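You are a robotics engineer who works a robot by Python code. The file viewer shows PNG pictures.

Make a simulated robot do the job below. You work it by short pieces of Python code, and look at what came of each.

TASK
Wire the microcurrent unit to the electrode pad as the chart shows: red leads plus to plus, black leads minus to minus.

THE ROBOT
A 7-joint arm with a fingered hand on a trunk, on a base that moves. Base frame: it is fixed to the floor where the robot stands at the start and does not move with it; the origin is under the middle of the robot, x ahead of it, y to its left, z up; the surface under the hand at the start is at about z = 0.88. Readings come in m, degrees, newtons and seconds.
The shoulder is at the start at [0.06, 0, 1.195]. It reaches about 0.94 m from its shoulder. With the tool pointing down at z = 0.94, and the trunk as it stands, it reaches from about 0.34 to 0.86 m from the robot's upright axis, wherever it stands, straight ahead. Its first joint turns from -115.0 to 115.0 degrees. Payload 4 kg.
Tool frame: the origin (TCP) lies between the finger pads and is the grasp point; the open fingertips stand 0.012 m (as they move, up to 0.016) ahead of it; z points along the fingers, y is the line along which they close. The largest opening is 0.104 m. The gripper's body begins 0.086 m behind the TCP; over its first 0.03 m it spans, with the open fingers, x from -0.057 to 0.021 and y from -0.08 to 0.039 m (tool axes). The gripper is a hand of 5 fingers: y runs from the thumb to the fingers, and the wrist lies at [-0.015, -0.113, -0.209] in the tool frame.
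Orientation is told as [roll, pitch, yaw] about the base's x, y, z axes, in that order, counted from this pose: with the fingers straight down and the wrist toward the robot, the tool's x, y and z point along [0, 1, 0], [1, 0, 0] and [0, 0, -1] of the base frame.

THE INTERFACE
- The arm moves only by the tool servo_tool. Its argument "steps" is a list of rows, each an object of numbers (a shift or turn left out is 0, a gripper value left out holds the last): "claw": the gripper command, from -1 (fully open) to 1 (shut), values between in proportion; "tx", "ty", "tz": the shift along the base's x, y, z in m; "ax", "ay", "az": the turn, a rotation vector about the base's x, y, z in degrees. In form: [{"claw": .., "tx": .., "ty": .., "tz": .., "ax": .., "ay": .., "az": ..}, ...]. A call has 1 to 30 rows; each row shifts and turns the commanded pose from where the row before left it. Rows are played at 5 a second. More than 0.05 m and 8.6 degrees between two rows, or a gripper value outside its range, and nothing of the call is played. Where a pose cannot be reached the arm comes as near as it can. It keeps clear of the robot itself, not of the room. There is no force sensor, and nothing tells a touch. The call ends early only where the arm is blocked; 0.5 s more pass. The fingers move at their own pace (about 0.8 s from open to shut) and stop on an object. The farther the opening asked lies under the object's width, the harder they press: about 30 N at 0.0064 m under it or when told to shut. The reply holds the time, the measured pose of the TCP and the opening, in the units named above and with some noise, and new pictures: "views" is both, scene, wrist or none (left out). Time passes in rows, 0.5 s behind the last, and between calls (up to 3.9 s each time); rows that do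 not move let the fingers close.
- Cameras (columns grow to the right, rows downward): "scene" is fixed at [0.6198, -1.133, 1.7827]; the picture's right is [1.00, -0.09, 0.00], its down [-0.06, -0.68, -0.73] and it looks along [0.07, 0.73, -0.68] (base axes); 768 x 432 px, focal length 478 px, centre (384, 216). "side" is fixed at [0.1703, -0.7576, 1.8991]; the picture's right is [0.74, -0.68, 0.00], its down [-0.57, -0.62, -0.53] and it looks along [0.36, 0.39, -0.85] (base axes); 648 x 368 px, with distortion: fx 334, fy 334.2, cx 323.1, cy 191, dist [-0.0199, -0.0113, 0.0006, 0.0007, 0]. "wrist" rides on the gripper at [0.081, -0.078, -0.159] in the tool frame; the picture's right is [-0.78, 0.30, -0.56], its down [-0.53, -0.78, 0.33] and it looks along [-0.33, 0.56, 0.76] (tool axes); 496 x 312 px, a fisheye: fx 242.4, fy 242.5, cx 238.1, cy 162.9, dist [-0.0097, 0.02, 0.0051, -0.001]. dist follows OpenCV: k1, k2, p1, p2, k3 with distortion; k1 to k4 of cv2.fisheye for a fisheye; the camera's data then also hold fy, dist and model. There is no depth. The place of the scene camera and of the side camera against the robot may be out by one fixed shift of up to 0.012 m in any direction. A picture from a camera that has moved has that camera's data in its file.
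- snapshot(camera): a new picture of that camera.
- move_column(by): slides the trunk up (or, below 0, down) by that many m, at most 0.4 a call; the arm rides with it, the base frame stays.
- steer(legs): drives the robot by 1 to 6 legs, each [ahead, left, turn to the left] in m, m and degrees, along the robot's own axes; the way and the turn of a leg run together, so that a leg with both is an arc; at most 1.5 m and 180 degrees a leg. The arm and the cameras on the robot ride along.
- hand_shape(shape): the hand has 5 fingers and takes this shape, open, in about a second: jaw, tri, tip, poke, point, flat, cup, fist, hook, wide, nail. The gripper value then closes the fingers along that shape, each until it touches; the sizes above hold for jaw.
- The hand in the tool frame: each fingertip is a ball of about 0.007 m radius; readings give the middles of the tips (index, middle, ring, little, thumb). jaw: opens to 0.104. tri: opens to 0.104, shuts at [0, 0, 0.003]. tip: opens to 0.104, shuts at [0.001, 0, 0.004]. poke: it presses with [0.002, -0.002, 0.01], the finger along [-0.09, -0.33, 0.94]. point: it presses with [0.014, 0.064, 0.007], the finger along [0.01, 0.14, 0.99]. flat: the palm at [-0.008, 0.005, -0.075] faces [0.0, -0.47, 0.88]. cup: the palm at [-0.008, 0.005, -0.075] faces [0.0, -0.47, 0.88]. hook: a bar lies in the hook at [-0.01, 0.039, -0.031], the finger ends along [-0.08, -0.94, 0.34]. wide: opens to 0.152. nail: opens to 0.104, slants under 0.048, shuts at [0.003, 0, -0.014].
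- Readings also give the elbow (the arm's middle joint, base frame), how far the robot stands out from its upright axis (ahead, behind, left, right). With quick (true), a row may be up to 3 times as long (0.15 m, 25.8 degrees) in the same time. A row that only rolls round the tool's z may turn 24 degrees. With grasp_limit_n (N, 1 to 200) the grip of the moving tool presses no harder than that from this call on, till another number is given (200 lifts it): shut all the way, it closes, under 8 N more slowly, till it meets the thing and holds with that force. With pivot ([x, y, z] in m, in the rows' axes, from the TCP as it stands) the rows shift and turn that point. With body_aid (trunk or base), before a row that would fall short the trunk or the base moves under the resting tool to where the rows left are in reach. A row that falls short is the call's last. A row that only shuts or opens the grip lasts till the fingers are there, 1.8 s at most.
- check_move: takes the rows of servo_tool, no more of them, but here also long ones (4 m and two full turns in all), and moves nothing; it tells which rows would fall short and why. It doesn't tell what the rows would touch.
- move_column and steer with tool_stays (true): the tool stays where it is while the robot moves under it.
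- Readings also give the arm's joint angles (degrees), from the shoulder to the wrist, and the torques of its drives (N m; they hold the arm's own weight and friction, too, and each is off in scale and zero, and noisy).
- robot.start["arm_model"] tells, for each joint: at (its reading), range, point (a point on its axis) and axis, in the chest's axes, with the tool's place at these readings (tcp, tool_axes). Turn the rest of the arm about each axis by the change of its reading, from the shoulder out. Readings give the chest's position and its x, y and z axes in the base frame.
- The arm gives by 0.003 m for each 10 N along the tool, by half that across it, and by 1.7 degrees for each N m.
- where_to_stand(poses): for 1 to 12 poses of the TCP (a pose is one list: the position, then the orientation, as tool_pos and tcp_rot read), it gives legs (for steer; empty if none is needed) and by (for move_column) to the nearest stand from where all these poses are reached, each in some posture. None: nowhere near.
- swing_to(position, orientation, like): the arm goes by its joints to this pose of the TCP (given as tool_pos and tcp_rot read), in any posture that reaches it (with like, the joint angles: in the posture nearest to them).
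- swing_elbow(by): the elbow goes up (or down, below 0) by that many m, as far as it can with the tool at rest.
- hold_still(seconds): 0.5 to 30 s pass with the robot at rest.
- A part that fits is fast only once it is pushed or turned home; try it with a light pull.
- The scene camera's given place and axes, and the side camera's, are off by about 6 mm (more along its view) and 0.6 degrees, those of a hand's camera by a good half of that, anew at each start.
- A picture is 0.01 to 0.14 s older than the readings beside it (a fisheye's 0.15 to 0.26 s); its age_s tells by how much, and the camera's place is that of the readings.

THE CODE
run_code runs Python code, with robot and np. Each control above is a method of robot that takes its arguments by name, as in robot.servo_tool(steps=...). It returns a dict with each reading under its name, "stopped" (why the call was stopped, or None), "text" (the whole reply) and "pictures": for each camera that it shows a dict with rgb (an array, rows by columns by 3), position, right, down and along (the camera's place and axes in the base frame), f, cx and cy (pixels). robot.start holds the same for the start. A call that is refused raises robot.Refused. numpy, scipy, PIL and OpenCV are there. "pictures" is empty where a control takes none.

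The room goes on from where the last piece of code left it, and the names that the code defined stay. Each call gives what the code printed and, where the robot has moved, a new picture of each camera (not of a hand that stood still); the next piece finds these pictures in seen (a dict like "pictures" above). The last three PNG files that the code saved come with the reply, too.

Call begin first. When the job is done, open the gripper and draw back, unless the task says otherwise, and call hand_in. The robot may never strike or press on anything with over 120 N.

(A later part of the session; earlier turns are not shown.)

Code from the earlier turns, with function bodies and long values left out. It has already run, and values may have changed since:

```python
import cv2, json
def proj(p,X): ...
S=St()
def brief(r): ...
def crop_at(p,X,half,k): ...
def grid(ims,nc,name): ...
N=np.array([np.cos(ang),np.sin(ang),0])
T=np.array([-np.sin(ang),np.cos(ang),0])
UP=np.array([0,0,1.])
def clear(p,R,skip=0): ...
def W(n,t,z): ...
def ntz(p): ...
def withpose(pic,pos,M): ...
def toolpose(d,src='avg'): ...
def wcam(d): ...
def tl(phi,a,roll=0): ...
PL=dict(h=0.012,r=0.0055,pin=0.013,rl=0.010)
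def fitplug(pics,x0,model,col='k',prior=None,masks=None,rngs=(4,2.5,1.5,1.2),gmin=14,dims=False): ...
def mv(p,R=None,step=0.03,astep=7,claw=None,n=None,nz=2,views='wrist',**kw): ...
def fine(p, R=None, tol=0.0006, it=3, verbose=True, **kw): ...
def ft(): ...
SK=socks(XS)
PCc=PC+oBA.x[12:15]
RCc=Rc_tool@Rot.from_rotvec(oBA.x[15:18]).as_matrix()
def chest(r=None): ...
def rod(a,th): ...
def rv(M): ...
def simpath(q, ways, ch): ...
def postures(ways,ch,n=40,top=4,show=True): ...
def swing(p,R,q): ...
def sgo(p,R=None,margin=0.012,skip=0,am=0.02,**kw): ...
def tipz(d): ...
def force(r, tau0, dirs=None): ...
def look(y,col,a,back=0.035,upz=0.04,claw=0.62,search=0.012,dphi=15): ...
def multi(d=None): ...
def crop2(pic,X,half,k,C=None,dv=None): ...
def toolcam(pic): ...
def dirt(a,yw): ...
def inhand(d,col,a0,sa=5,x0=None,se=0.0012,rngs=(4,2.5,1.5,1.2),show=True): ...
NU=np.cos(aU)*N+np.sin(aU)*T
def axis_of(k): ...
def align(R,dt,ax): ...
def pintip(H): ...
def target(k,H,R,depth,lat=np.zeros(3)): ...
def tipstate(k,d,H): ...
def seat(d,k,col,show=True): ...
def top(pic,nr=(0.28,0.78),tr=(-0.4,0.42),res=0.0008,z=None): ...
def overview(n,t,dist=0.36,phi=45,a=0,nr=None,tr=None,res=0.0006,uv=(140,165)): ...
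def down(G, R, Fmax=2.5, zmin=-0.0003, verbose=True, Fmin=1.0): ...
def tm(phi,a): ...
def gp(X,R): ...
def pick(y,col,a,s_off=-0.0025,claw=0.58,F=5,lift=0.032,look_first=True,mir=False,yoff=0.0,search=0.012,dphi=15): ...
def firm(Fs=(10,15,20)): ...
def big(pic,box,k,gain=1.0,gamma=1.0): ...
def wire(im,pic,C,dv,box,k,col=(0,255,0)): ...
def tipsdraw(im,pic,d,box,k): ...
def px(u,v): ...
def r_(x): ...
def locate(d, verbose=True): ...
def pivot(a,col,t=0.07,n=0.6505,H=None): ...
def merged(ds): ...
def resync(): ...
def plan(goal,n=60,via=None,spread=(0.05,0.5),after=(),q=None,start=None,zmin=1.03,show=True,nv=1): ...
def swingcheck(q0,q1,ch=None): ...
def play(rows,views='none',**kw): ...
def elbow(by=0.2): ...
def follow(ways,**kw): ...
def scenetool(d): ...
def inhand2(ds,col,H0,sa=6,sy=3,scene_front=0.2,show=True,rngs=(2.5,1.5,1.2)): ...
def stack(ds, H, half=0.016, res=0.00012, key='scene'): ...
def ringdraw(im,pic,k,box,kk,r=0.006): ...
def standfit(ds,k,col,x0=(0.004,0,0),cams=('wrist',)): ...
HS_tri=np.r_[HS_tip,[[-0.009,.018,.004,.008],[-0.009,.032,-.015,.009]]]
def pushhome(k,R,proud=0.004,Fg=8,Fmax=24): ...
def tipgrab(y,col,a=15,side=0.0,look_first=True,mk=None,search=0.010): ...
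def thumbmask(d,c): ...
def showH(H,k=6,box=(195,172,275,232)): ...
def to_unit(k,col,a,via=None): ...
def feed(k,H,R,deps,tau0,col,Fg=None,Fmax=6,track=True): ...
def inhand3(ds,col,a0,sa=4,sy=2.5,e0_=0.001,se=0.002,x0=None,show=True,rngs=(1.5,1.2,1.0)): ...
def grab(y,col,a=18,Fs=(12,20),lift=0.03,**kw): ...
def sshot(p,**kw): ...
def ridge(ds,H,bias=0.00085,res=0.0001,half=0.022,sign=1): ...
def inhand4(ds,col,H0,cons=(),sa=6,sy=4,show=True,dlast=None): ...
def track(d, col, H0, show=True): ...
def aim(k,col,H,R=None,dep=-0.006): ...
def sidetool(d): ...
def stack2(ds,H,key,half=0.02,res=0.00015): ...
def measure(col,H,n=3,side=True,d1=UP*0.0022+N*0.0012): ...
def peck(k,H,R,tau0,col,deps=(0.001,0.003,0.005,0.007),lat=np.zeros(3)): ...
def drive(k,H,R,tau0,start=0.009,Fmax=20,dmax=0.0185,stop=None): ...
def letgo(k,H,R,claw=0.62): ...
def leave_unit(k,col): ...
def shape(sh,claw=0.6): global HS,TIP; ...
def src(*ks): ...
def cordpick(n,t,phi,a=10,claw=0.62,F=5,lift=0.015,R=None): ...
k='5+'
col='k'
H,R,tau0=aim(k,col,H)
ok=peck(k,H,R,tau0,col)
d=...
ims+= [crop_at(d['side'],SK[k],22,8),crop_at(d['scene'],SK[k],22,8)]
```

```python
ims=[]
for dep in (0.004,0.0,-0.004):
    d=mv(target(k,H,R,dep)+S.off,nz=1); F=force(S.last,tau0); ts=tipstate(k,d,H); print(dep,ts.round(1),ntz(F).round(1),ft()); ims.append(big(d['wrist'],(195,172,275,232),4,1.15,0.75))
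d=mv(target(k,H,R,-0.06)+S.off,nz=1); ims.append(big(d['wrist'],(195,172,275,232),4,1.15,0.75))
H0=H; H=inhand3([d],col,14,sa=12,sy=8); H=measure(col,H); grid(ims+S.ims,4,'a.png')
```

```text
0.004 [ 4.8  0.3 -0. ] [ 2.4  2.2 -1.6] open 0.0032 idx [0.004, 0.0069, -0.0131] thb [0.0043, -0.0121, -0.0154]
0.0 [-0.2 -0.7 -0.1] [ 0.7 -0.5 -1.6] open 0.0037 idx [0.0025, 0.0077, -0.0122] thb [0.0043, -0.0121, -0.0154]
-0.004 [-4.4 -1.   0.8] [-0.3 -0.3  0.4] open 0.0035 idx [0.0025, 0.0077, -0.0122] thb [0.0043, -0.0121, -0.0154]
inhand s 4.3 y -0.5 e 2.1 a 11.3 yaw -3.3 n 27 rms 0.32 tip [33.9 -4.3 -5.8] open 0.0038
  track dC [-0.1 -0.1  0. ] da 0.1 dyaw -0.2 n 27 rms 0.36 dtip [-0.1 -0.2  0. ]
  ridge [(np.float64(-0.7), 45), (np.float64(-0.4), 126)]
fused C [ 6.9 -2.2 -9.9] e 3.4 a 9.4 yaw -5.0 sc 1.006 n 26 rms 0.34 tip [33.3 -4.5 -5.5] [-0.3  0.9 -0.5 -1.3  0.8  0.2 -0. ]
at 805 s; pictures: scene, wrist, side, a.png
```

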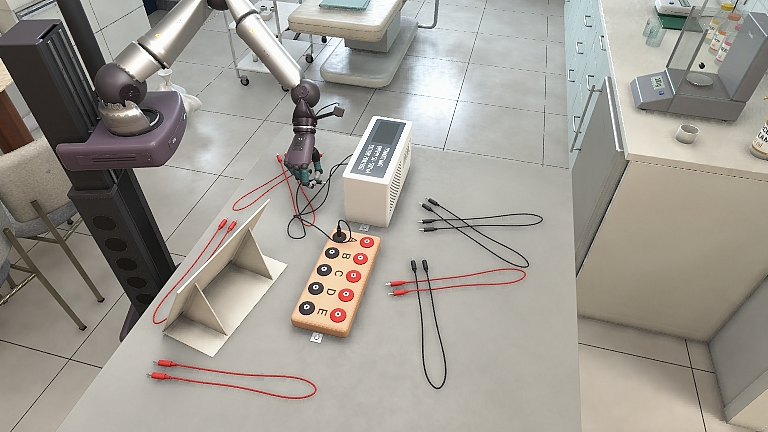

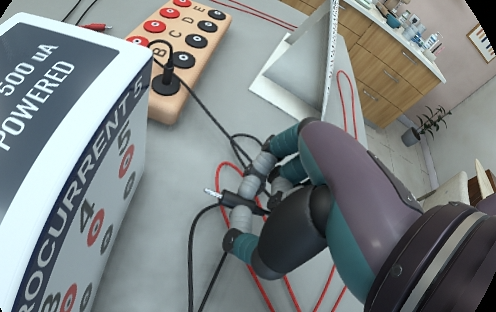

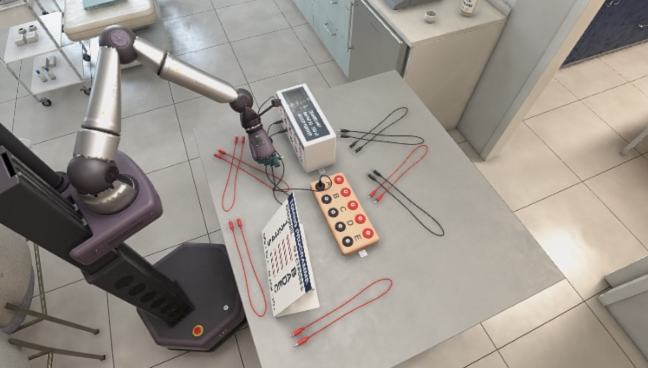

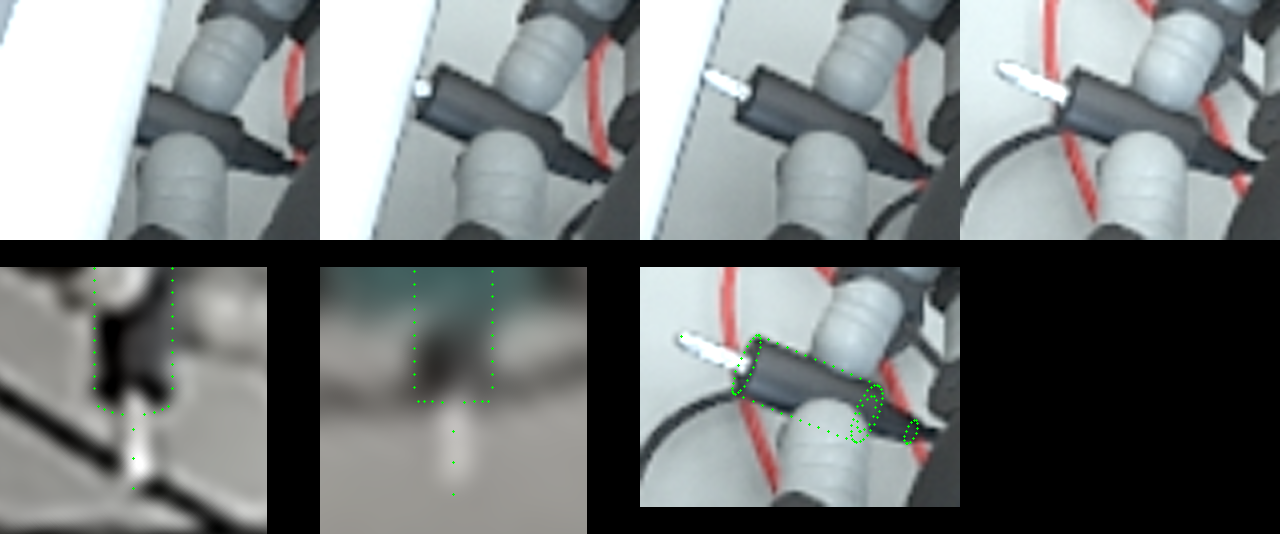

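```python
S.ims=[]; H,R,tau0=aim(k,col,H); ok=peck(k,H,R,tau0,col,deps=(0.002,0.005,0.008)); print(ok)
d=S.d
if ok and tipstate(k,d,H)[0]<7: d=drive(k,H,R,tau0,start=0.010,stop=0.0068,Fmax=8)
S.ims.append(big(d['wrist'],(195,172,275,232),4,1.15,0.75)); grid(S.ims,4,'a.png'); print(ft())
```

```text
clear {'table': 0.087, 'unit': 0.004, 'pad': 0.08, 'chart': 0.192, 'chartback': 0.22}
  track dC [-0.  0. -0.] da 0.0 dyaw -0.1 n 26 rms 0.31 dtip [-0.  -0.1  0. ]
aim [-0.9  0.9  1. ]
 dep 2.0 [3.  0.4 1. ] F [-1.2  0.2 -0.3] slip 0.1 dtip [-0.1 -0.  -0. ] n 9 open 0.0039
 dep 5.0 [4.5 0.9 2. ] F [-3.6  0.  -0.3] slip 0.8 dtip [-0.8 -0.3 -0.3] n 8 open 0.0044
False
open 0.0044 idx [0.0039, 0.008, -0.013] thb [0.003, -0.0117, -0.0149]
at 811 s; pictures: scene, wrist, side, a.png
```

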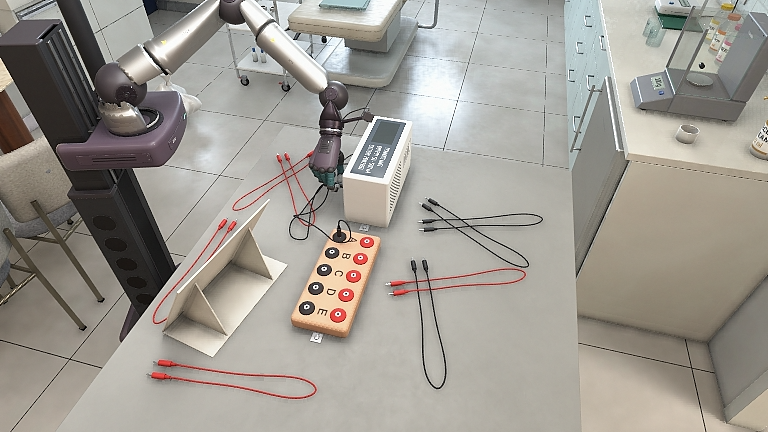

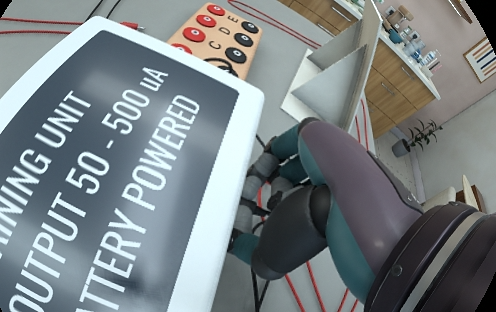

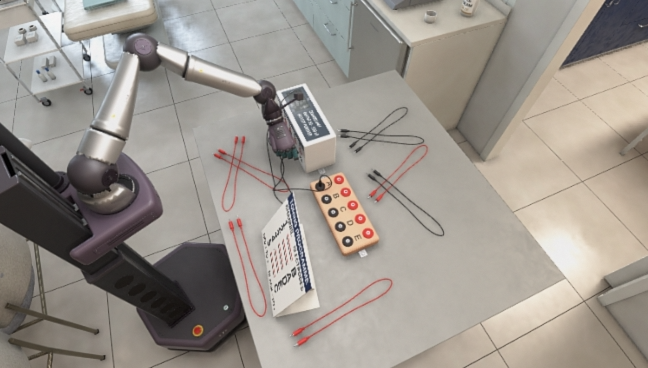

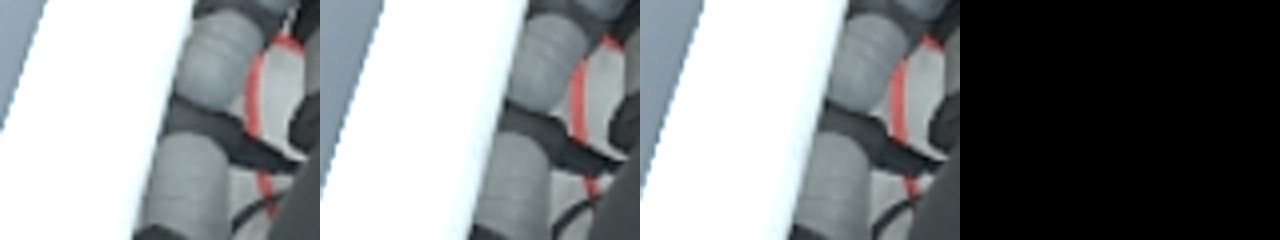

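```python
S.off=S.off-UP*0.0012-T*0.0005
d=drive(k,H,R,tau0,start=0.007,stop=0.0068,Fmax=7); print(tipstate(k,d,H),ft()); big(d['wrist'],(195,172,275,232),6,1.15,0.75).save('a.png')
```

```text
drive 7.6/2.4 open 0.0037
[7.6293 1.4424 0.6673] open 0.0037 idx [0.0039, 0.008, -0.0136] thb [0.003, -0.0117, -0.0149]
at 812 s; pictures: scene, wrist, side, a.png
```

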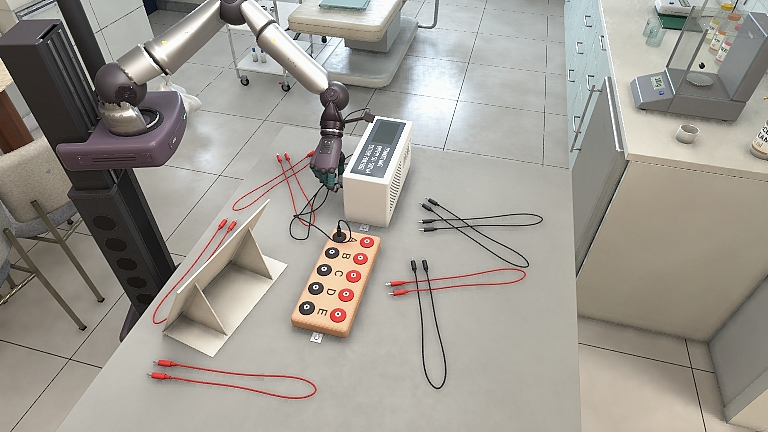

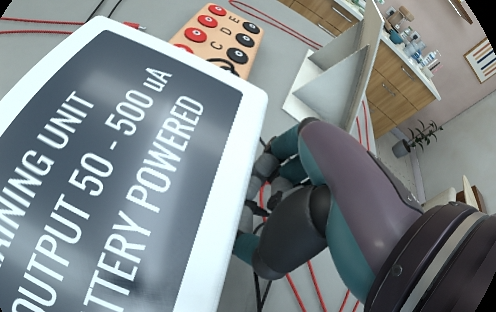

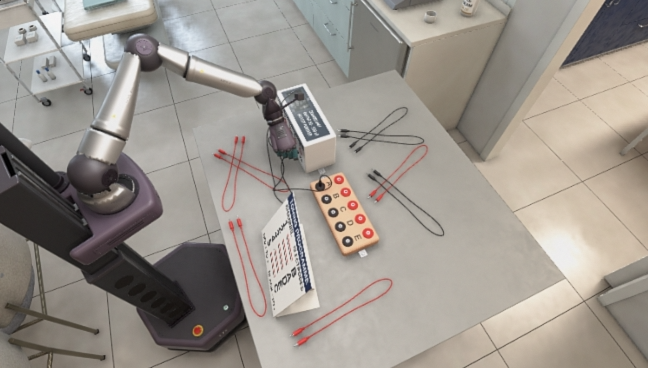

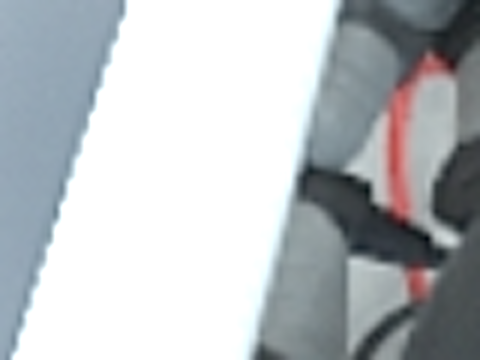

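```python
play([dict(claw=0.62)],grasp_limit_n=200); g=leave_unit(k,col); d=S.d; C_,dv_=standfit([d],k,col,x0=(0.007,0,0)); crop2(wcam(d),SK[k]-NU*0.02,35,6,C_,dv_).save('a.png')
```

```text
seat 5+ [-7.4  0.  -0.3] 34 0.37
depth 6.4 lean -0.0 3.1 deg [0.4 0.1] 35 0.35
at 818 s; pictures: scene, wrist, side, a.png
```

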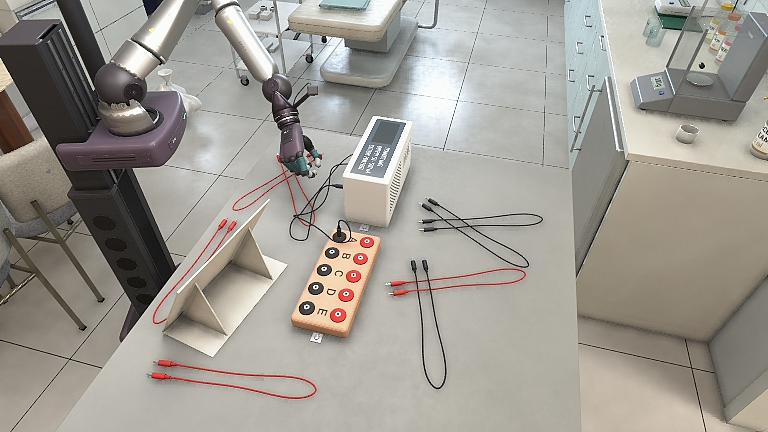

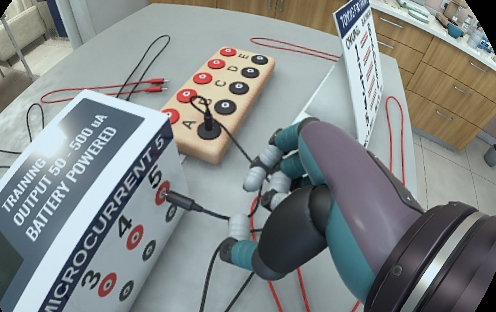

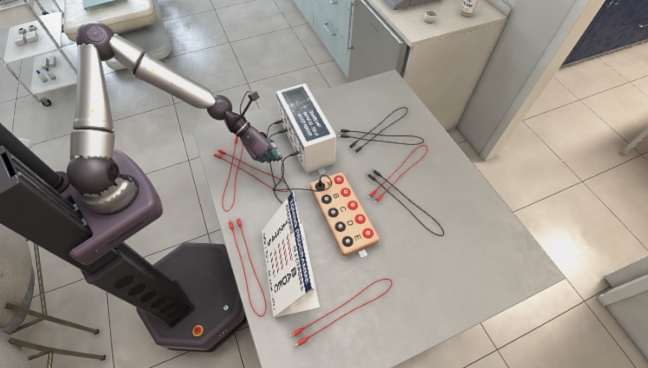

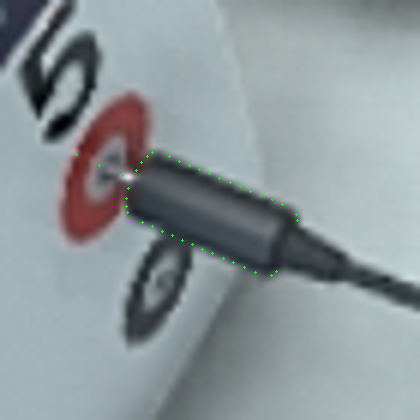

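```python
print(HS_tri.round(3))
def penR(rho,a=90,phi=0):
    R=tl(phi,a); return rod(R[:,2],np.radians(rho))@R
for rho in (30,-30): print(rho, ntz(penR(rho)@[-0.015,-0.113,-0.209]).round(3))
sgo(S.p-N*0.02+UP*0.03,margin=0.003); shape('tri',0.5); print(S.last['fingertips'])
Cp=C_.copy()
def padpose(k,R,h): return gp(SK[k]+UP*h,R)
for rho in (0,20,40,60):
  for ph in (0,40):
    R=penR(rho); Rp=tl(ph,0)
    ways=[gp(Cp-N*0.05,R),gp(Cp,R),gp(Cp-N*0.04,R),gp(W(0.58,-0.04,1.02),cv2.Rodrigues(rv(Rp@R.T)*0.5)[0]@R),padpose('B-',Rp,0.07),padpose('B-',Rp,0.015)]
    print(rho,ph,[min(clear(*w).values()) for w in ways]); o=postures(ways,chest(),n=10,top=2)
```

```text
[[ 0.     0.018  0.004  0.008]
 [ 0.    -0.018  0.003  0.008]
 [ 0.005  0.032 -0.015  0.009]
 [ 0.008  0.042 -0.035  0.01 ]
 [ 0.012  0.036 -0.06   0.011]
 [ 0.014  0.028 -0.088  0.012]
 [ 0.    -0.03  -0.015  0.01 ]
 [ 0.002 -0.04  -0.04   0.016]
 [ 0.004 -0.04  -0.07   0.021]
 [ 0.    -0.04  -0.1    0.024]
 [-0.01   0.032 -0.036  0.01 ]
 [-0.028  0.028 -0.041  0.01 ]
 [-0.044  0.022 -0.051  0.01 ]
 [-0.045  0.015 -0.088  0.013]
 [-0.015  0.    -0.09   0.035]
 [-0.012 -0.04  -0.13   0.036]
 [-0.012 -0.075 -0.165  0.036]
 [-0.015 -0.113 -0.209  0.05 ]
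 [ 0.081 -0.08  -0.163  0.022]
 [ 0.045 -0.08  -0.16   0.012]
 [-0.009  0.018  0.004  0.008]
 [-0.009  0.032 -0.015  0.009]]
30 [-0.209  0.105  0.044]
-30 [-0.209  0.09  -0.069]
[[0.008, 0.0194, 0.0035], [-0.0099, 0.0203, 0.0043], [-0.0252, -0.0069, -0.0542], [-0.0359, -0.0081, -0.0619], [-0.0005, -0.0212, 0.0033]]
0 0 [0.023, 0.013, 0.023, 0.052, 0.062, 0.007]
  28 [-32.  76. -25. 110.  78. -67. 100.] [ 21.  60.  -6.  67. 141. -56. -71.] margin 22 clear 0.026 err 0.0002 elbow 0.08
  26 [-68. 113. -61. 110. 135. -17.  78.] [ -9.  95. -91.  67.  65.  67.  58.] margin 29 clear 0.026 err 0.0001 elbow -0.13
0 40 [0.023, 0.013, 0.023, 0.059, 0.062, 0.007]
  34 [-20.  72. -14. 110.  71. -78.  96.] [  5.  59. -37.  84.  12.  17.  40.] margin 27 clear 0.026 err 0.0000 elbow 0.11
  33 [-36.  79. -30. 110.  82. -62. 101.] [ 12.  55. -26.  84. -16.  17.  61.] margin 27 clear 0.026 err 0.0000 elbow 0.07
20 0 [0.028, 0.013, 0.028, 0.051, 0.062, 0.007]
  43 [  0.  64.   6. 115.  58. -82. 102.] [ 29.  61.   9.  67. 127. -61. -65.] margin 31 clear 0.066 err 0.0002 elbow 0.15
  36 [-24.  66. -19. 115.  69. -62. 113.] [ 22.  60.  -4.  67. 139. -57. -70.] margin 24 clear 0.066 err 0.0002 elbow 0.14
20 40 [0.028, 0.013, 0.028, 0.058, 0.062, 0.007]
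  38 [-42.  75. -37. 115.  77. -44. 120.] [ 17.  54. -19.  84. -33.  19.  74.] margin 27 clear 0.066 err 0.0000 elbow 0.09
  22 [  29.   74.   35.  115.   38. -103.   83.] [ 40.  53.  17.  84. 104. -35. -81.] margin 12 clear 0.066 err 0.0001 elbow 0.10
40 0 [0.031, 0.013, 0.031, 0.051, 0.062, 0.007]
  44 [ 18.  60.  22. 119.  47. -79. 108.] [ 35.  62.  19.  67. 118. -66. -62.] margin 30 clear 0.067 err 0.0001 elbow 0.17
  44 [-25.  60. -23. 119.  58. -49. 133.] [ -3.  75. -58.  67.  22.  52.  76.] margin 30 clear 0.067 err 0.0001 elbow 0.17
40 40 [0.031, 0.013, 0.031, 0.056, 0.062, 0.007]
  43 [  2.  57.   6. 119.  52. -69. 117.] [  4.  60. -40.  84.  20.  17.  33.] margin 28 clear 0.081 err 0.0000 elbow 0.19
  41 [ 31.  66.  35. 119.  40. -88.  99.] [ 37.  53.  12.  84. 108. -32. -83.] margin 27 clear 0.081 err 0.0002 elbow 0.14
60 0 [0.038, 0.013, 0.038, 0.05, 0.062, 0.007]
  43 [ 33.  59.  34. 123.  37. -71. 116.] [ 37.  63.  24.  67. 114. -68. -61.] margin 29 clear 0.067 err 0.0002 elbow 0.18
  34 [-60.  97. -68. 123. -22. -30. -97.] [  -9.   95.  -90.   67. -117.  -66. -122.] margin 29 clear 0.066 err 0.0000 elbow -0.04
60 40 [0.038, 0.013, 0.038, 0.056, 0.062, 0.007]
  43 [  2.  51.   1. 123.  41. -54. 139.] [ 12.  55. -26.  84. -17.  17.  62.] margin 27 clear 0.081 err 0.0000 elbow 0.22
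  43 [ 28.  56.  28. 123.  38. -68. 121.] [  0.  63. -46.  84.  34.  19.  22.] margin 27 clear 0.081 err 0.0002 elbow 0.19
at 822 s; pictures: scene, wrist, side
```

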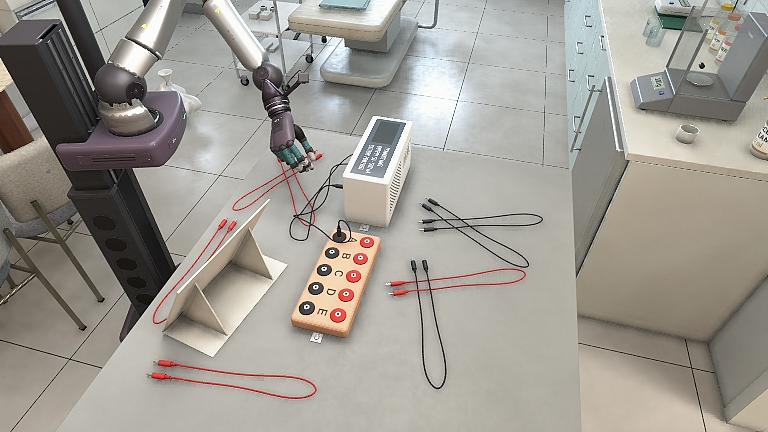

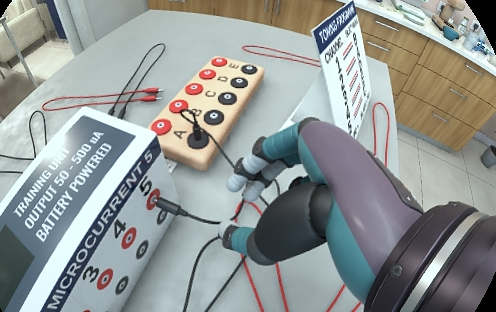

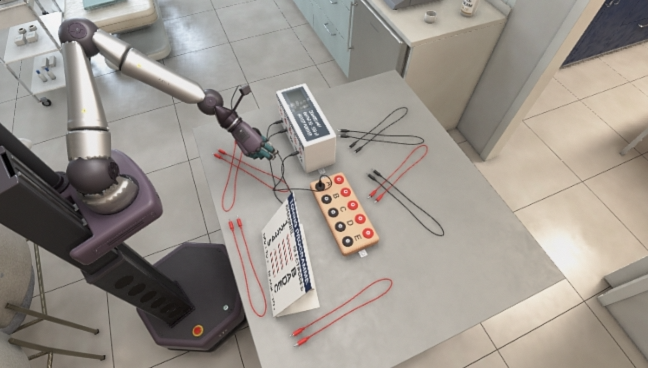

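```python
R=penR(30); Rp=tl(30,0); pre=gp(Cp-N*0.015+R[:,0]*0.035,R)
aft=[gp(Cp,R),gp(Cp-N*0.04,R),gp(W(0.58,-0.04,1.02),cv2.Rodrigues(rv(Rp@R.T)*0.5)[0]@R),padpose('B-',Rp,0.07),padpose('B-',Rp,0.015)]
ways=plan(pre,n=20,after=aft,spread=(0.02,0.25),zmin=1.02); follow(ways); d=mv(S.p)
C_,dv_=standfit([d],k,col,x0=(0.0065,0,0)); print(ntz(C_-Cp)*1e3); crop2(wcam(d),SK[k]-NU*0.02,45,6,C_,dv_).save('a.png')
```

```text
49 [ 16.  55. -17.  81. -36.  28.  85.] margin 26 clear 0.086 err 0.0002 elbow 0.20 L 1.5
  49 [ 16.  55. -17.  81. -36.  28.  85.] margin 26 clear 0.086 err 0.0002 elbow 0.20 L 1.5
  49 [ 12.  56. -24.  81. -25.  26.  78.] margin 27 clear 0.086 err 0.0000 elbow 0.19 L 1.6
t 825.3 pos [ 0.5745 -0.168   1.001 ] rot [90.0, 29.9, -109.1] open 0.0239 q [-47.6, 79.4, -54.6, 114.4, 60.8, -22.1, 143.0] stop None
numpy/_core/fromnumeric.py:3860: RuntimeWarning: Mean of empty slice.
  return _methods._mean(a, axis=axis, dtype=dtype,
numpy/_core/_methods.py:144: RuntimeWarning: invalid value encountered in scalar divide
  ret = ret.dtype.type(ret / rcount)
depth 6.5 lean 0.0 0.0 deg [0. 0.] 0 nan
[ 0.0778 -0.3839 -1.2015]
at 827 s; pictures: scene, wrist, side, a.png
```

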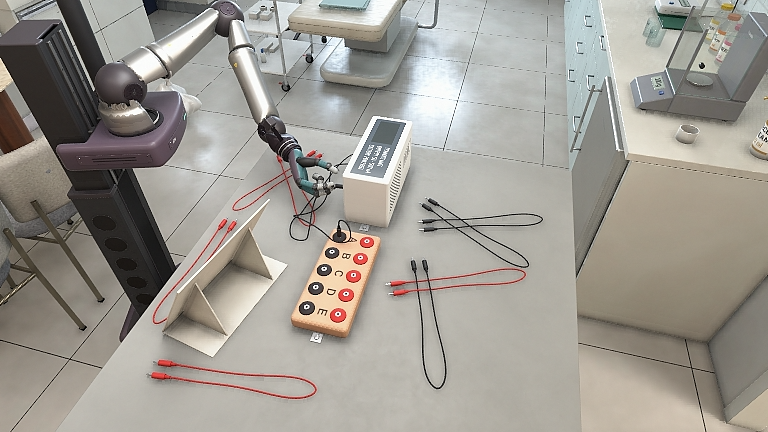

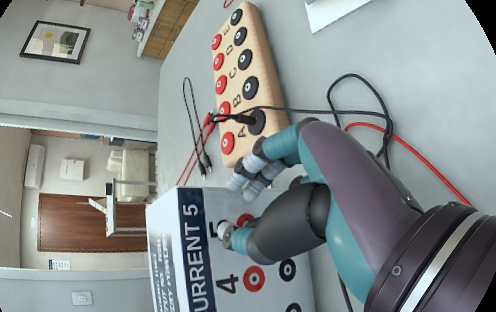

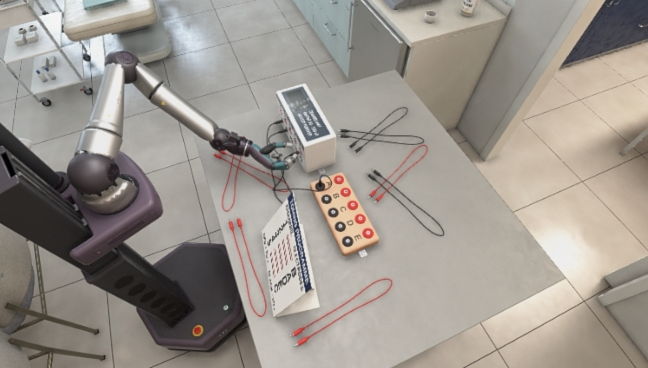

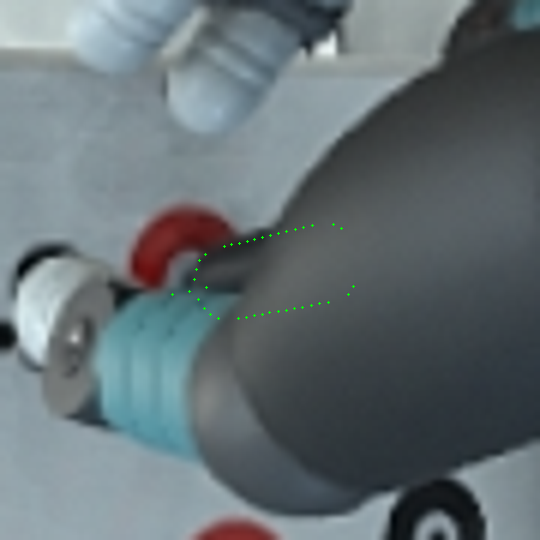

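```python
G=gp(Cp-NU*0.0025,R)[0]
d=fine(G+R[:,0]*0.012,R,it=1,step=0.012); d=fine(G,R,it=2,step=0.006); ims=[big(d['wrist'],(190,150,290,250),4,1.15,0.8)]; tau0=np.array(S.last['joint torques']); d_open=d
play([dict(claw=1)],grasp_limit_n=5); d=mv(S.p,nz=1); print(S.last['opening'],S.last['fingertips'],ntz(force(S.last,tau0)).round(1)); ims.append(big(d['wrist'],(190,150,290,250),4,1.15,0.8))
play([dict(claw=1)]*2,grasp_limit_n=10); d=mv(S.p,nz=1); print(S.last['opening'],S.last['fingertips'],ntz(force(S.last,tau0)).round(1)); ims.append(big(d['wrist'],(190,150,290,250),4,1.15,0.8))
grid(ims,3,'a.png')
```

```text
err [-1.5  2.1 -1.2] [ 0.1 -0.1 -0.1]
  err [-0.1 -0.3  0. ] [ 0.2 -0.  -0.2]
0.0 [[0.009, 0.0003, 0.0041], [-0.0088, 0.0145, 0.0038], [-0.0257, -0.0062, -0.06], [-0.0366, -0.0068, -0.0668], [0.0008, -0.0076, 0.0038]] [-1.2  0.5  0.7]
0.0 [[0.0085, -0.0001, 0.0028], [-0.008, 0.0127, 0.0036], [-0.0254, -0.0044, -0.0649], [-0.0368, -0.0056, -0.0702], [0.0002, -0.0075, 0.0034]] [-0.6  1.2  0.4]
at 834 s; pictures: scene, wrist, side, a.png
```

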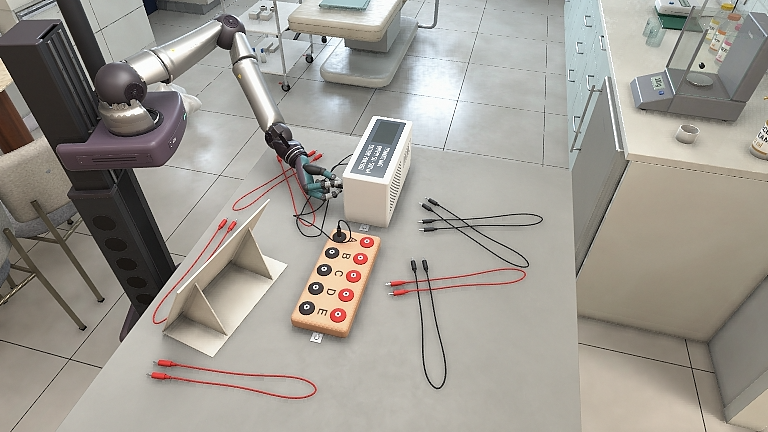

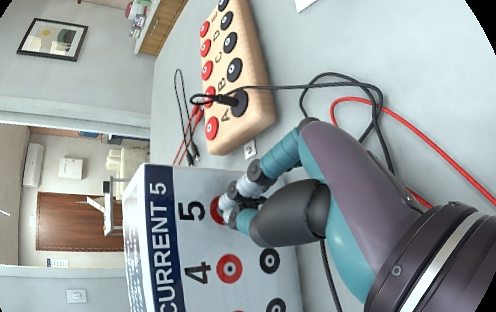

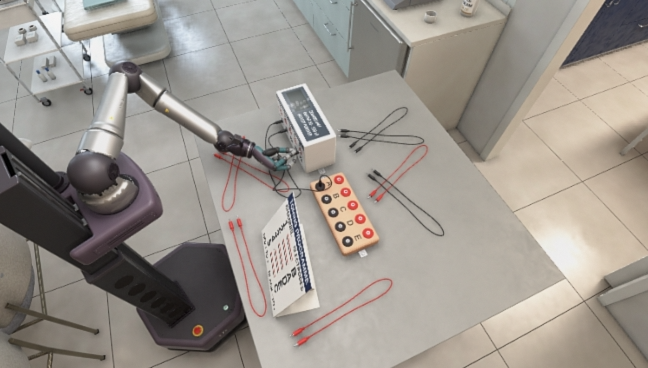

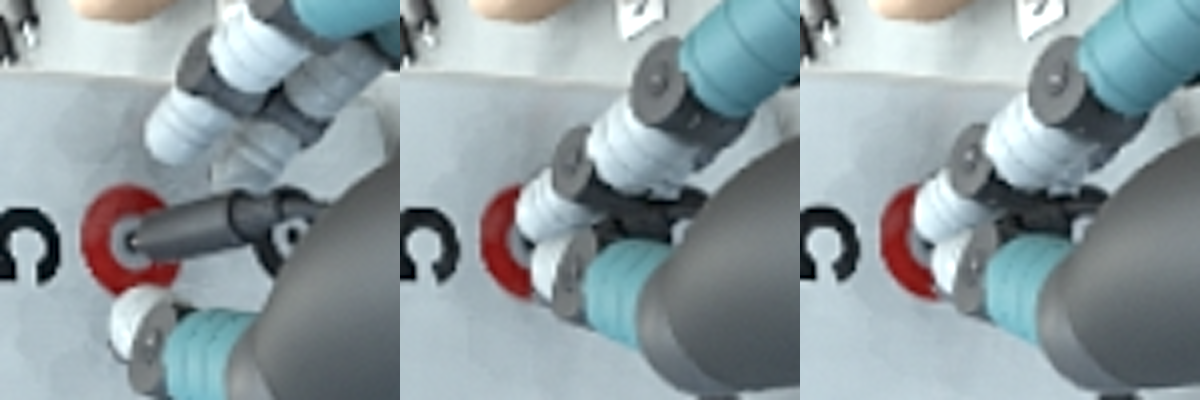

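```python
play([dict(claw=0.62)],grasp_limit_n=200); d=mv(S.p); print(S.last['fingertips'])
def tipmask(d,c,idx=(0,4)):
    f=np.array(d['r']['fingertips']); pts=[]
    tt=f[4]; pts+=[(tt,0.0085),(tt+[0,-0.003,-0.006],0.009),(tt+[0,-0.007,-0.014],0.010),(tt+[0,-0.012,-0.024],0.0115),(tt+[0,-0.018,-0.034],0.013)]
    tt=f[0]; pts+=[(tt,0.0082),(tt+[0,0.003,-0.006],0.0085),(tt+[0,0.007,-0.014],0.009)]
    cs=[(proj(c,X)[0],r*c['f']/np.linalg.norm(X-PCc)) for X,r in pts]
    return lambda uv: np.min([np.linalg.norm(uv-q,axis=1)-r for q,r in cs],0)>0
def parked(d,k,col,dep=0.0065):
    p,R=locate(d); c=withpose(d['wrist'],p+R@PCc,R@RCc); ax=axis_of(k); u,v=(N,T) if k[0].isalpha() else (T,UP)
    def m(x):
        dv=ax-u*x[1]-v*x[2]; dv/=np.linalg.norm(dv); return SK[k]+dv*(x[0]-PL['pin']-PL['h'])+u*x[3]+v*x[4],dv
    x,n,e,_=fitplug([c],[dep,0,0.03,0,0],m,col,prior=lambda x:np.array([(x[0]-dep)/0.003,x[1]/0.06,(x[2]-0.03)/0.06,x[3]/0.0004,x[4]/0.0004]),masks=[tipmask(d,toolcam(d['wrist']))],rngs=(2.5,1.5,1.2),gmin=9)
    C,dv=m(x); print('parked depth %.1f lean %.1f %.1f'%(x[0]*1e3,np.degrees(x[1]),np.degrees(x[2])),n,round(e,2),'tool C',(R.T@(C-p)*1e3).round(1),'d',(R.T@dv).round(3)); S.ims=[crop2(c,C,30,7,C,dv)]
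    return R.T@(C-p),R.T@dv
print(parked(d_open,k,col)); i0=S.ims[0]; Ct,dt=parked(d,k,col); grid([i0]+S.ims,2,'a.png')
```

```text
[[0.0086, 0.0166, 0.0035], [-0.0092, 0.017, 0.0043], [-0.0252, -0.007, -0.0556], [-0.0356, -0.0082, -0.0624], [-0.0001, -0.0188, 0.0026]]
  locate 4 [0.3 0.1 0.1] [ 0.02  0.04 -0.01] rms 0.06
parked depth 4.4 lean 3.7 -0.7 29 0.54 tool C [-2.2  2.   3.7] d [0.046 0.054 0.997]
(array([-0.0022,  0.002 ,  0.0037]), array([0.0462, 0.0537, 0.9975]))
  locate 3 [0.4 0.1 0.2] [ 0.   -0.    0.01] rms 0.02
parked depth 10.1 lean -2.3 -8.6 27 0.55 tool C [-3.4  2.3  9.8] d [ 0.111 -0.104  0.988]
at 836 s; pictures: scene, wrist, side, a.png
```

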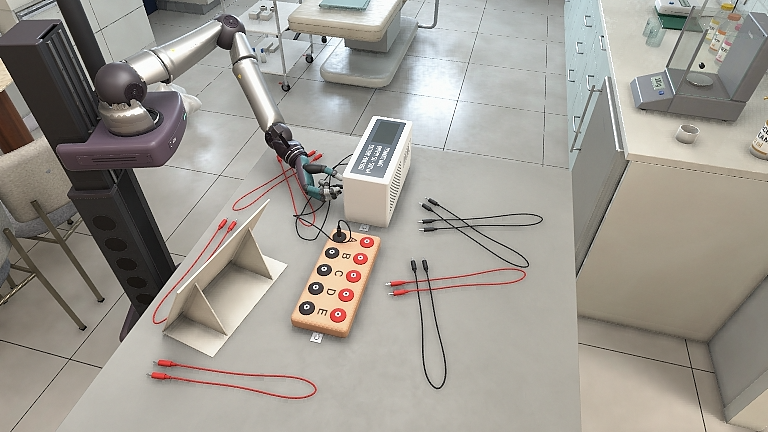

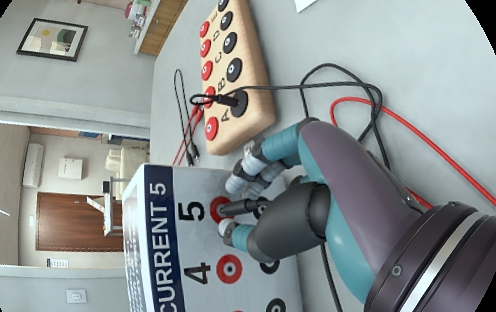

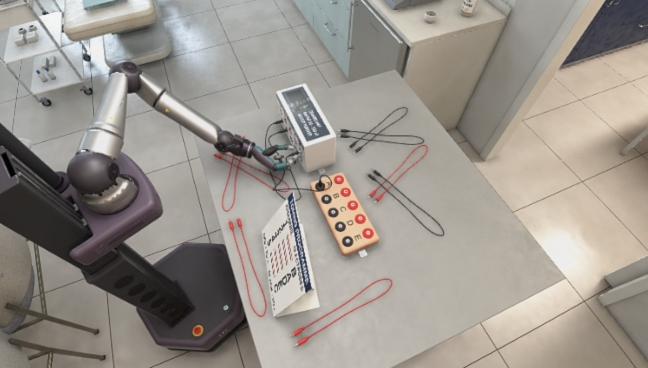

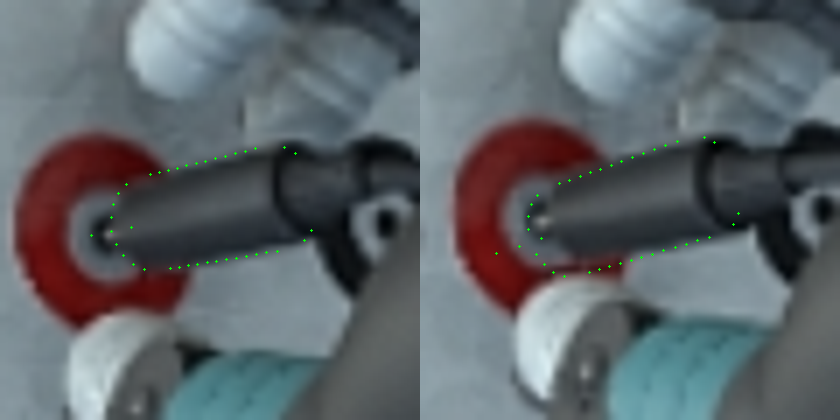

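```python
G=G-R[:,0]*0.0023; d=fine(G,R,it=2,step=0.006); tau0=np.array(S.last['joint torques']); ims=[big(d['wrist'],(190,150,290,250),4,1.15,0.8)]
def f3():
    f=np.array(S.last['fingertips'])*1e3; return 'open %.1f idx %s mid %s thb %s'%(S.last['opening']*1e3,f[0].round(1),f[1].round(1),f[4].round(1))
play([dict(claw=1)],grasp_limit_n=5); d=mv(S.p,nz=1); print(f3(),ntz(force(S.last,tau0)).round(1)); ims.append(big(d['wrist'],(190,150,290,250),4,1.15,0.8))
grid(ims,3,'a.png')
```

```text
err [ 1.2 -0.6 -0.1] [ 0.   0.  -0.1]
  err [-1.3 -0.6  0.7] [ 0.  -0.1 -0.2]
open 0.0 idx [8.2 1.3 3.8] mid [-7.5 12.9  4.1] thb [-0.3 -8.3  2.9] [-2.6  1.2  2.3]
at 841 s; pictures: scene, wrist, side, a.png
```

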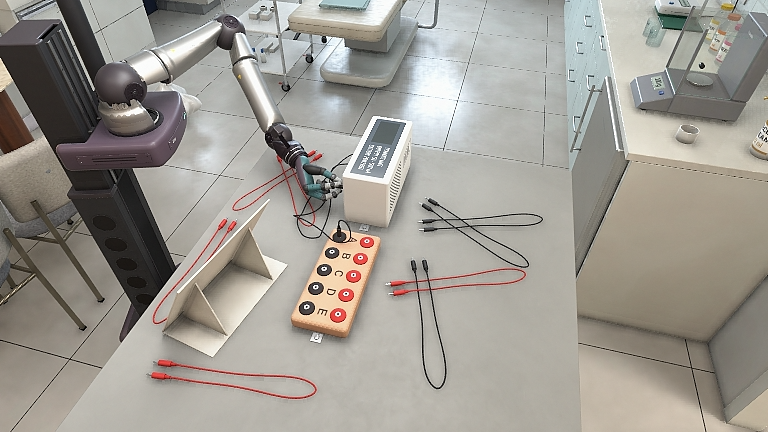

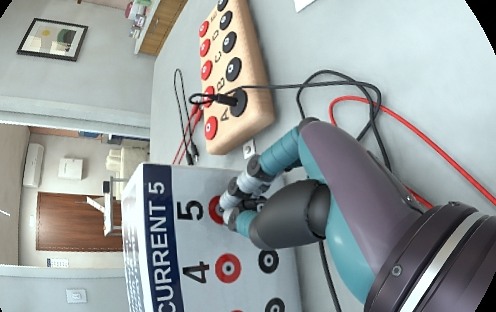

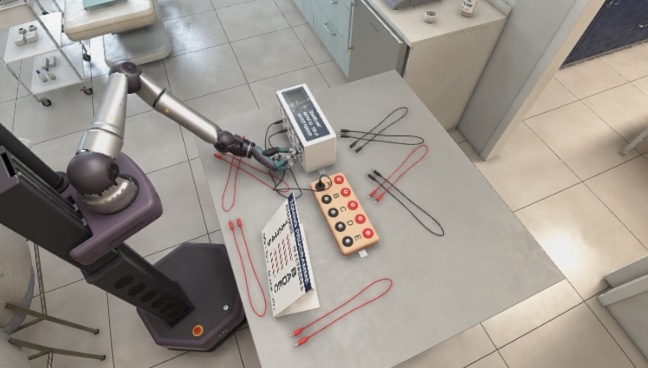

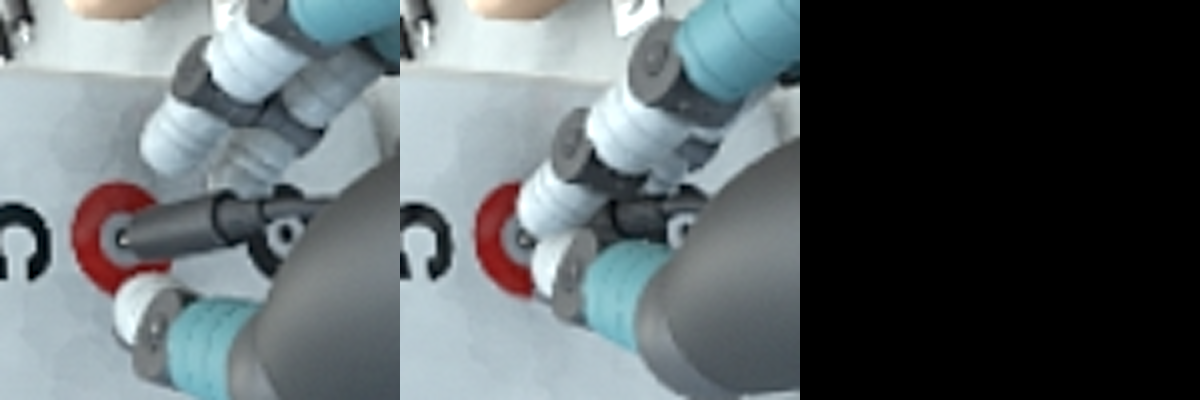

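```python
play([dict(claw=0.62)],grasp_limit_n=200); G=G-R[:,0]*0.001; d=fine(G,R,it=2,step=0.006); tau0=np.array(S.last['joint torques']); ims=[]
for c in (0.8,0.87,0.935):
    play([dict(claw=c)],grasp_limit_n=12); d=mv(S.p,nz=1); print(c,f3(),ntz(force(S.last,tau0)).round(1)); ims.append(big(d['wrist'],(190,150,290,250),4,1.15,0.8))
grid(ims,3,'a.png')
```

```text
err [-0.4  0.3 -0.9] [ 0.   0.  -0.1]
  err [ 1.3 -0.   0.5] [ 0.1 -0.  -0.1]
0.8 open 9.4 idx [ 9.6 11.5  3.7] mid [-8.2 11.9  4.4] thb [  0.2 -13.2   3.2] [ 0.8 -0.3 -0. ]
0.87 open 4.5 idx [8.7 9.9 4.4] mid [-8.5  9.1  4.4] thb [  0.5 -10.7   2.6] [ 1.4 -0.6 -0.2]
0.935 open 2.8 idx [9.6 9.  4.8] mid [-8.5  9.1  4.4] thb [ 0.3 -9.9  2.9] [-0.3 -0.6 -0. ]
at 850 s; pictures: scene, wrist, side, a.png
```

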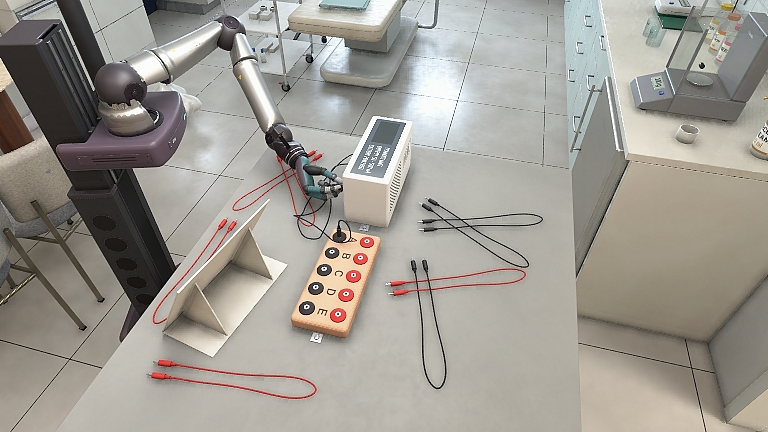

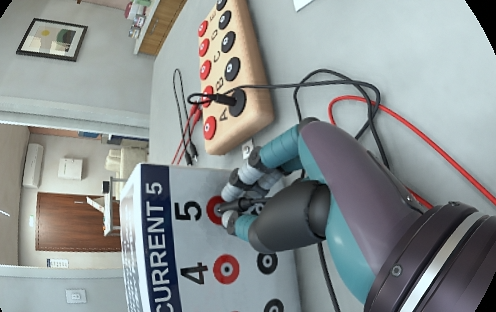

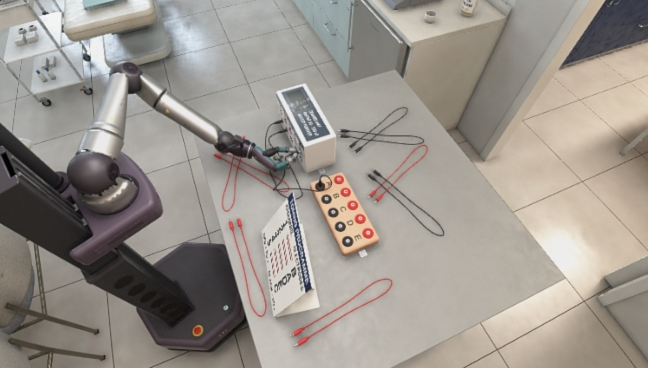

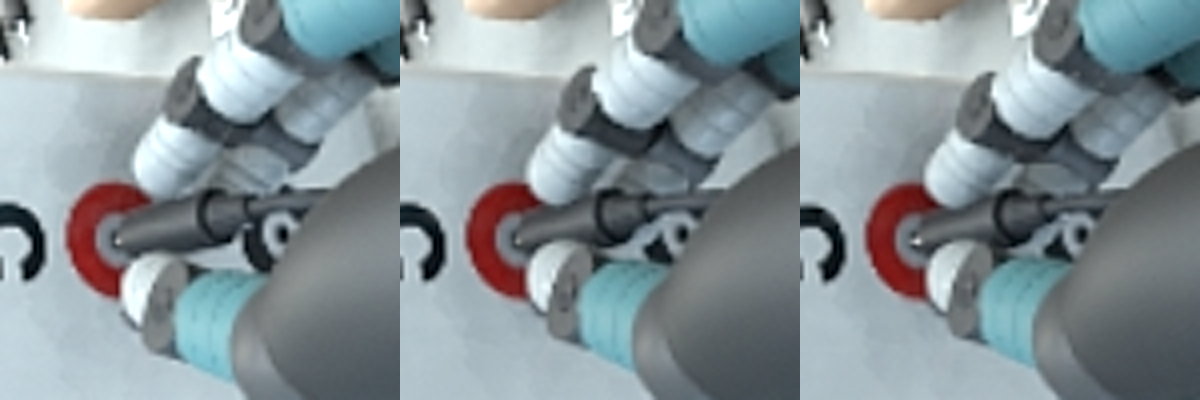

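```python
ims=[]; d_in=d; p_in,R_in=locate(d)
for i in range(4):
    d=mv(S.p-NU*0.004,nz=1); print(f3(),ntz(force(S.last,tau0)).round(1),(ntz(toolpose(d)[0]-p_in)*1e3).round(1)); ims.append(big(d['wrist'],(190,150,290,250),4,1.15,0.8))
grid(ims,4,'a.png')
```

```text
locate 3 [-0.  -0.2 -0.3] [ 0.02 -0.   -0.02] rms 0.05
open 3.4 idx [ 8.6 10.   4.4] mid [-8.5  9.1  4.4] thb [ 0.3 -9.9  2.9] [ 4.1 -1.1 -0.9] [-3.3  0.4  0.5]
open 3.6 idx [ 8.6 10.   4.4] mid [-8.5  9.1  4.4] thb [ 0.3 -9.9  2.9] [ 4.3 -1.  -0.9] [-7.4  0.2  1. ]
open 1.0 idx [9.5 8.7 3.6] mid [-8.7  7.5  4.1] thb [ 0.  -9.6  3. ] [0.1 0.1 0.1] [-12.3   0.7   0.8]
open 2.4 idx [9.  7.9 4.1] mid [-8.7  7.5  4.1] thb [ 0.1 -7.8  2.9] [ 2.6 -0.9 -0.7] [-16.3   0.9   0.3]
at 854 s; pictures: scene, wrist, side, a.png
```

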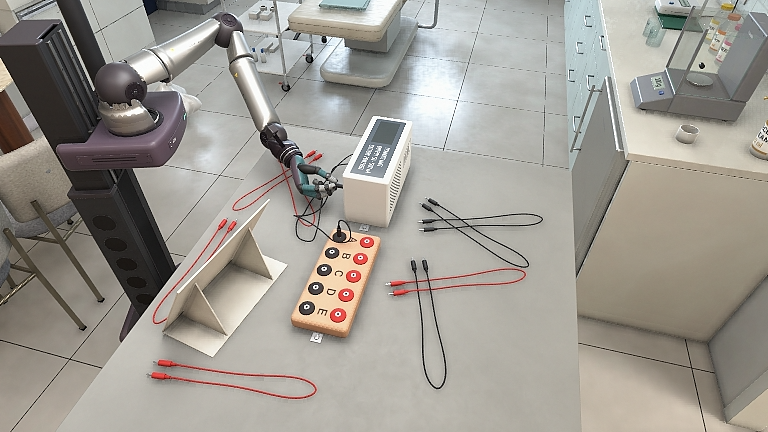

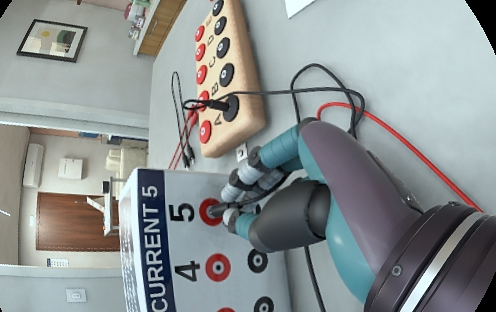

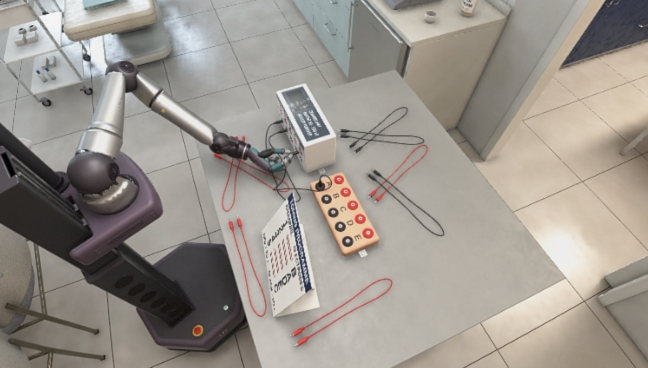

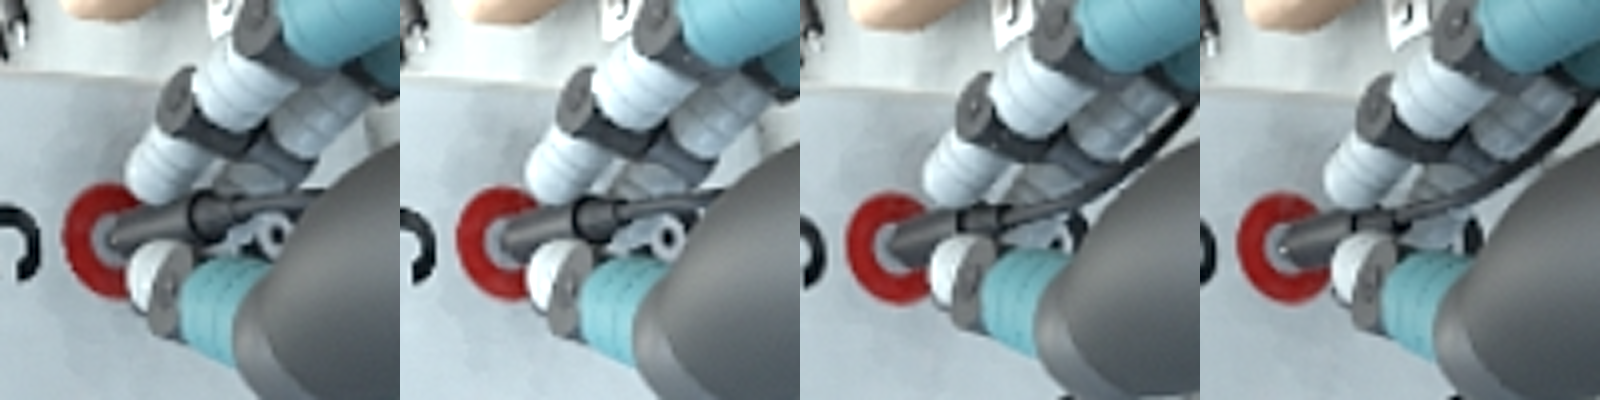

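```python
play([dict(claw=0.55)],grasp_limit_n=200); mv(S.p+R[:,0]*0.04-N*0.005,step=0.012,nz=0,views='none'); mv(S.p+UP*0.04-N*0.02,nz=0,views='none')
shape('nail',0.55)
G=gp(Cp-NU*0.001,R)[0]+R[:,1]*0.0012; print(clear(G,R))
sgo(G+R[:,0]*0.035,R,margin=0.003); d=fine(G+R[:,0]*0.012,R,it=1,step=0.012); d=fine(G,R,it=2,step=0.006)
Ct,dt=parked(d,k,col); multi(); 
grid(S.ims+[big(d['wrist'],(190,150,290,250),4,1.15,0.8),crop2(d['scene'],Cp,20,10,Cp,NU),crop2(d['side'],Cp,20,10,Cp,NU)],4,'a.png'); print(ft())
```

```text
{'table': 0.025, 'unit': 0.014, 'pad': 0.068, 'chart': 0.178, 'chartback': 0.215}
  err [ 2.6  1.4 -1.1] [ 0.1 -0.4 -0.2]
  err [-2.6 -4.1  2.6] [-0.  -0.2 -0.5]
  err [-1.   2.9 -1.7] [ 0.1 -0.  -0.2]
  locate 4 [ 0.4 -0.2  0.2] [-0.01 -0.01  0.03] rms 0.05
parked depth 6.3 lean 7.4 6.5 17 0.71 tool C [  1.4  -4.3 -12.7] d [-0.031  0.172  0.985]
open 0.0241 idx [0.0021, 0.0186, -0.0135] thb [0.0017, -0.0188, -0.0151]
at 870 s; pictures: scene, wrist, side, a.png
```

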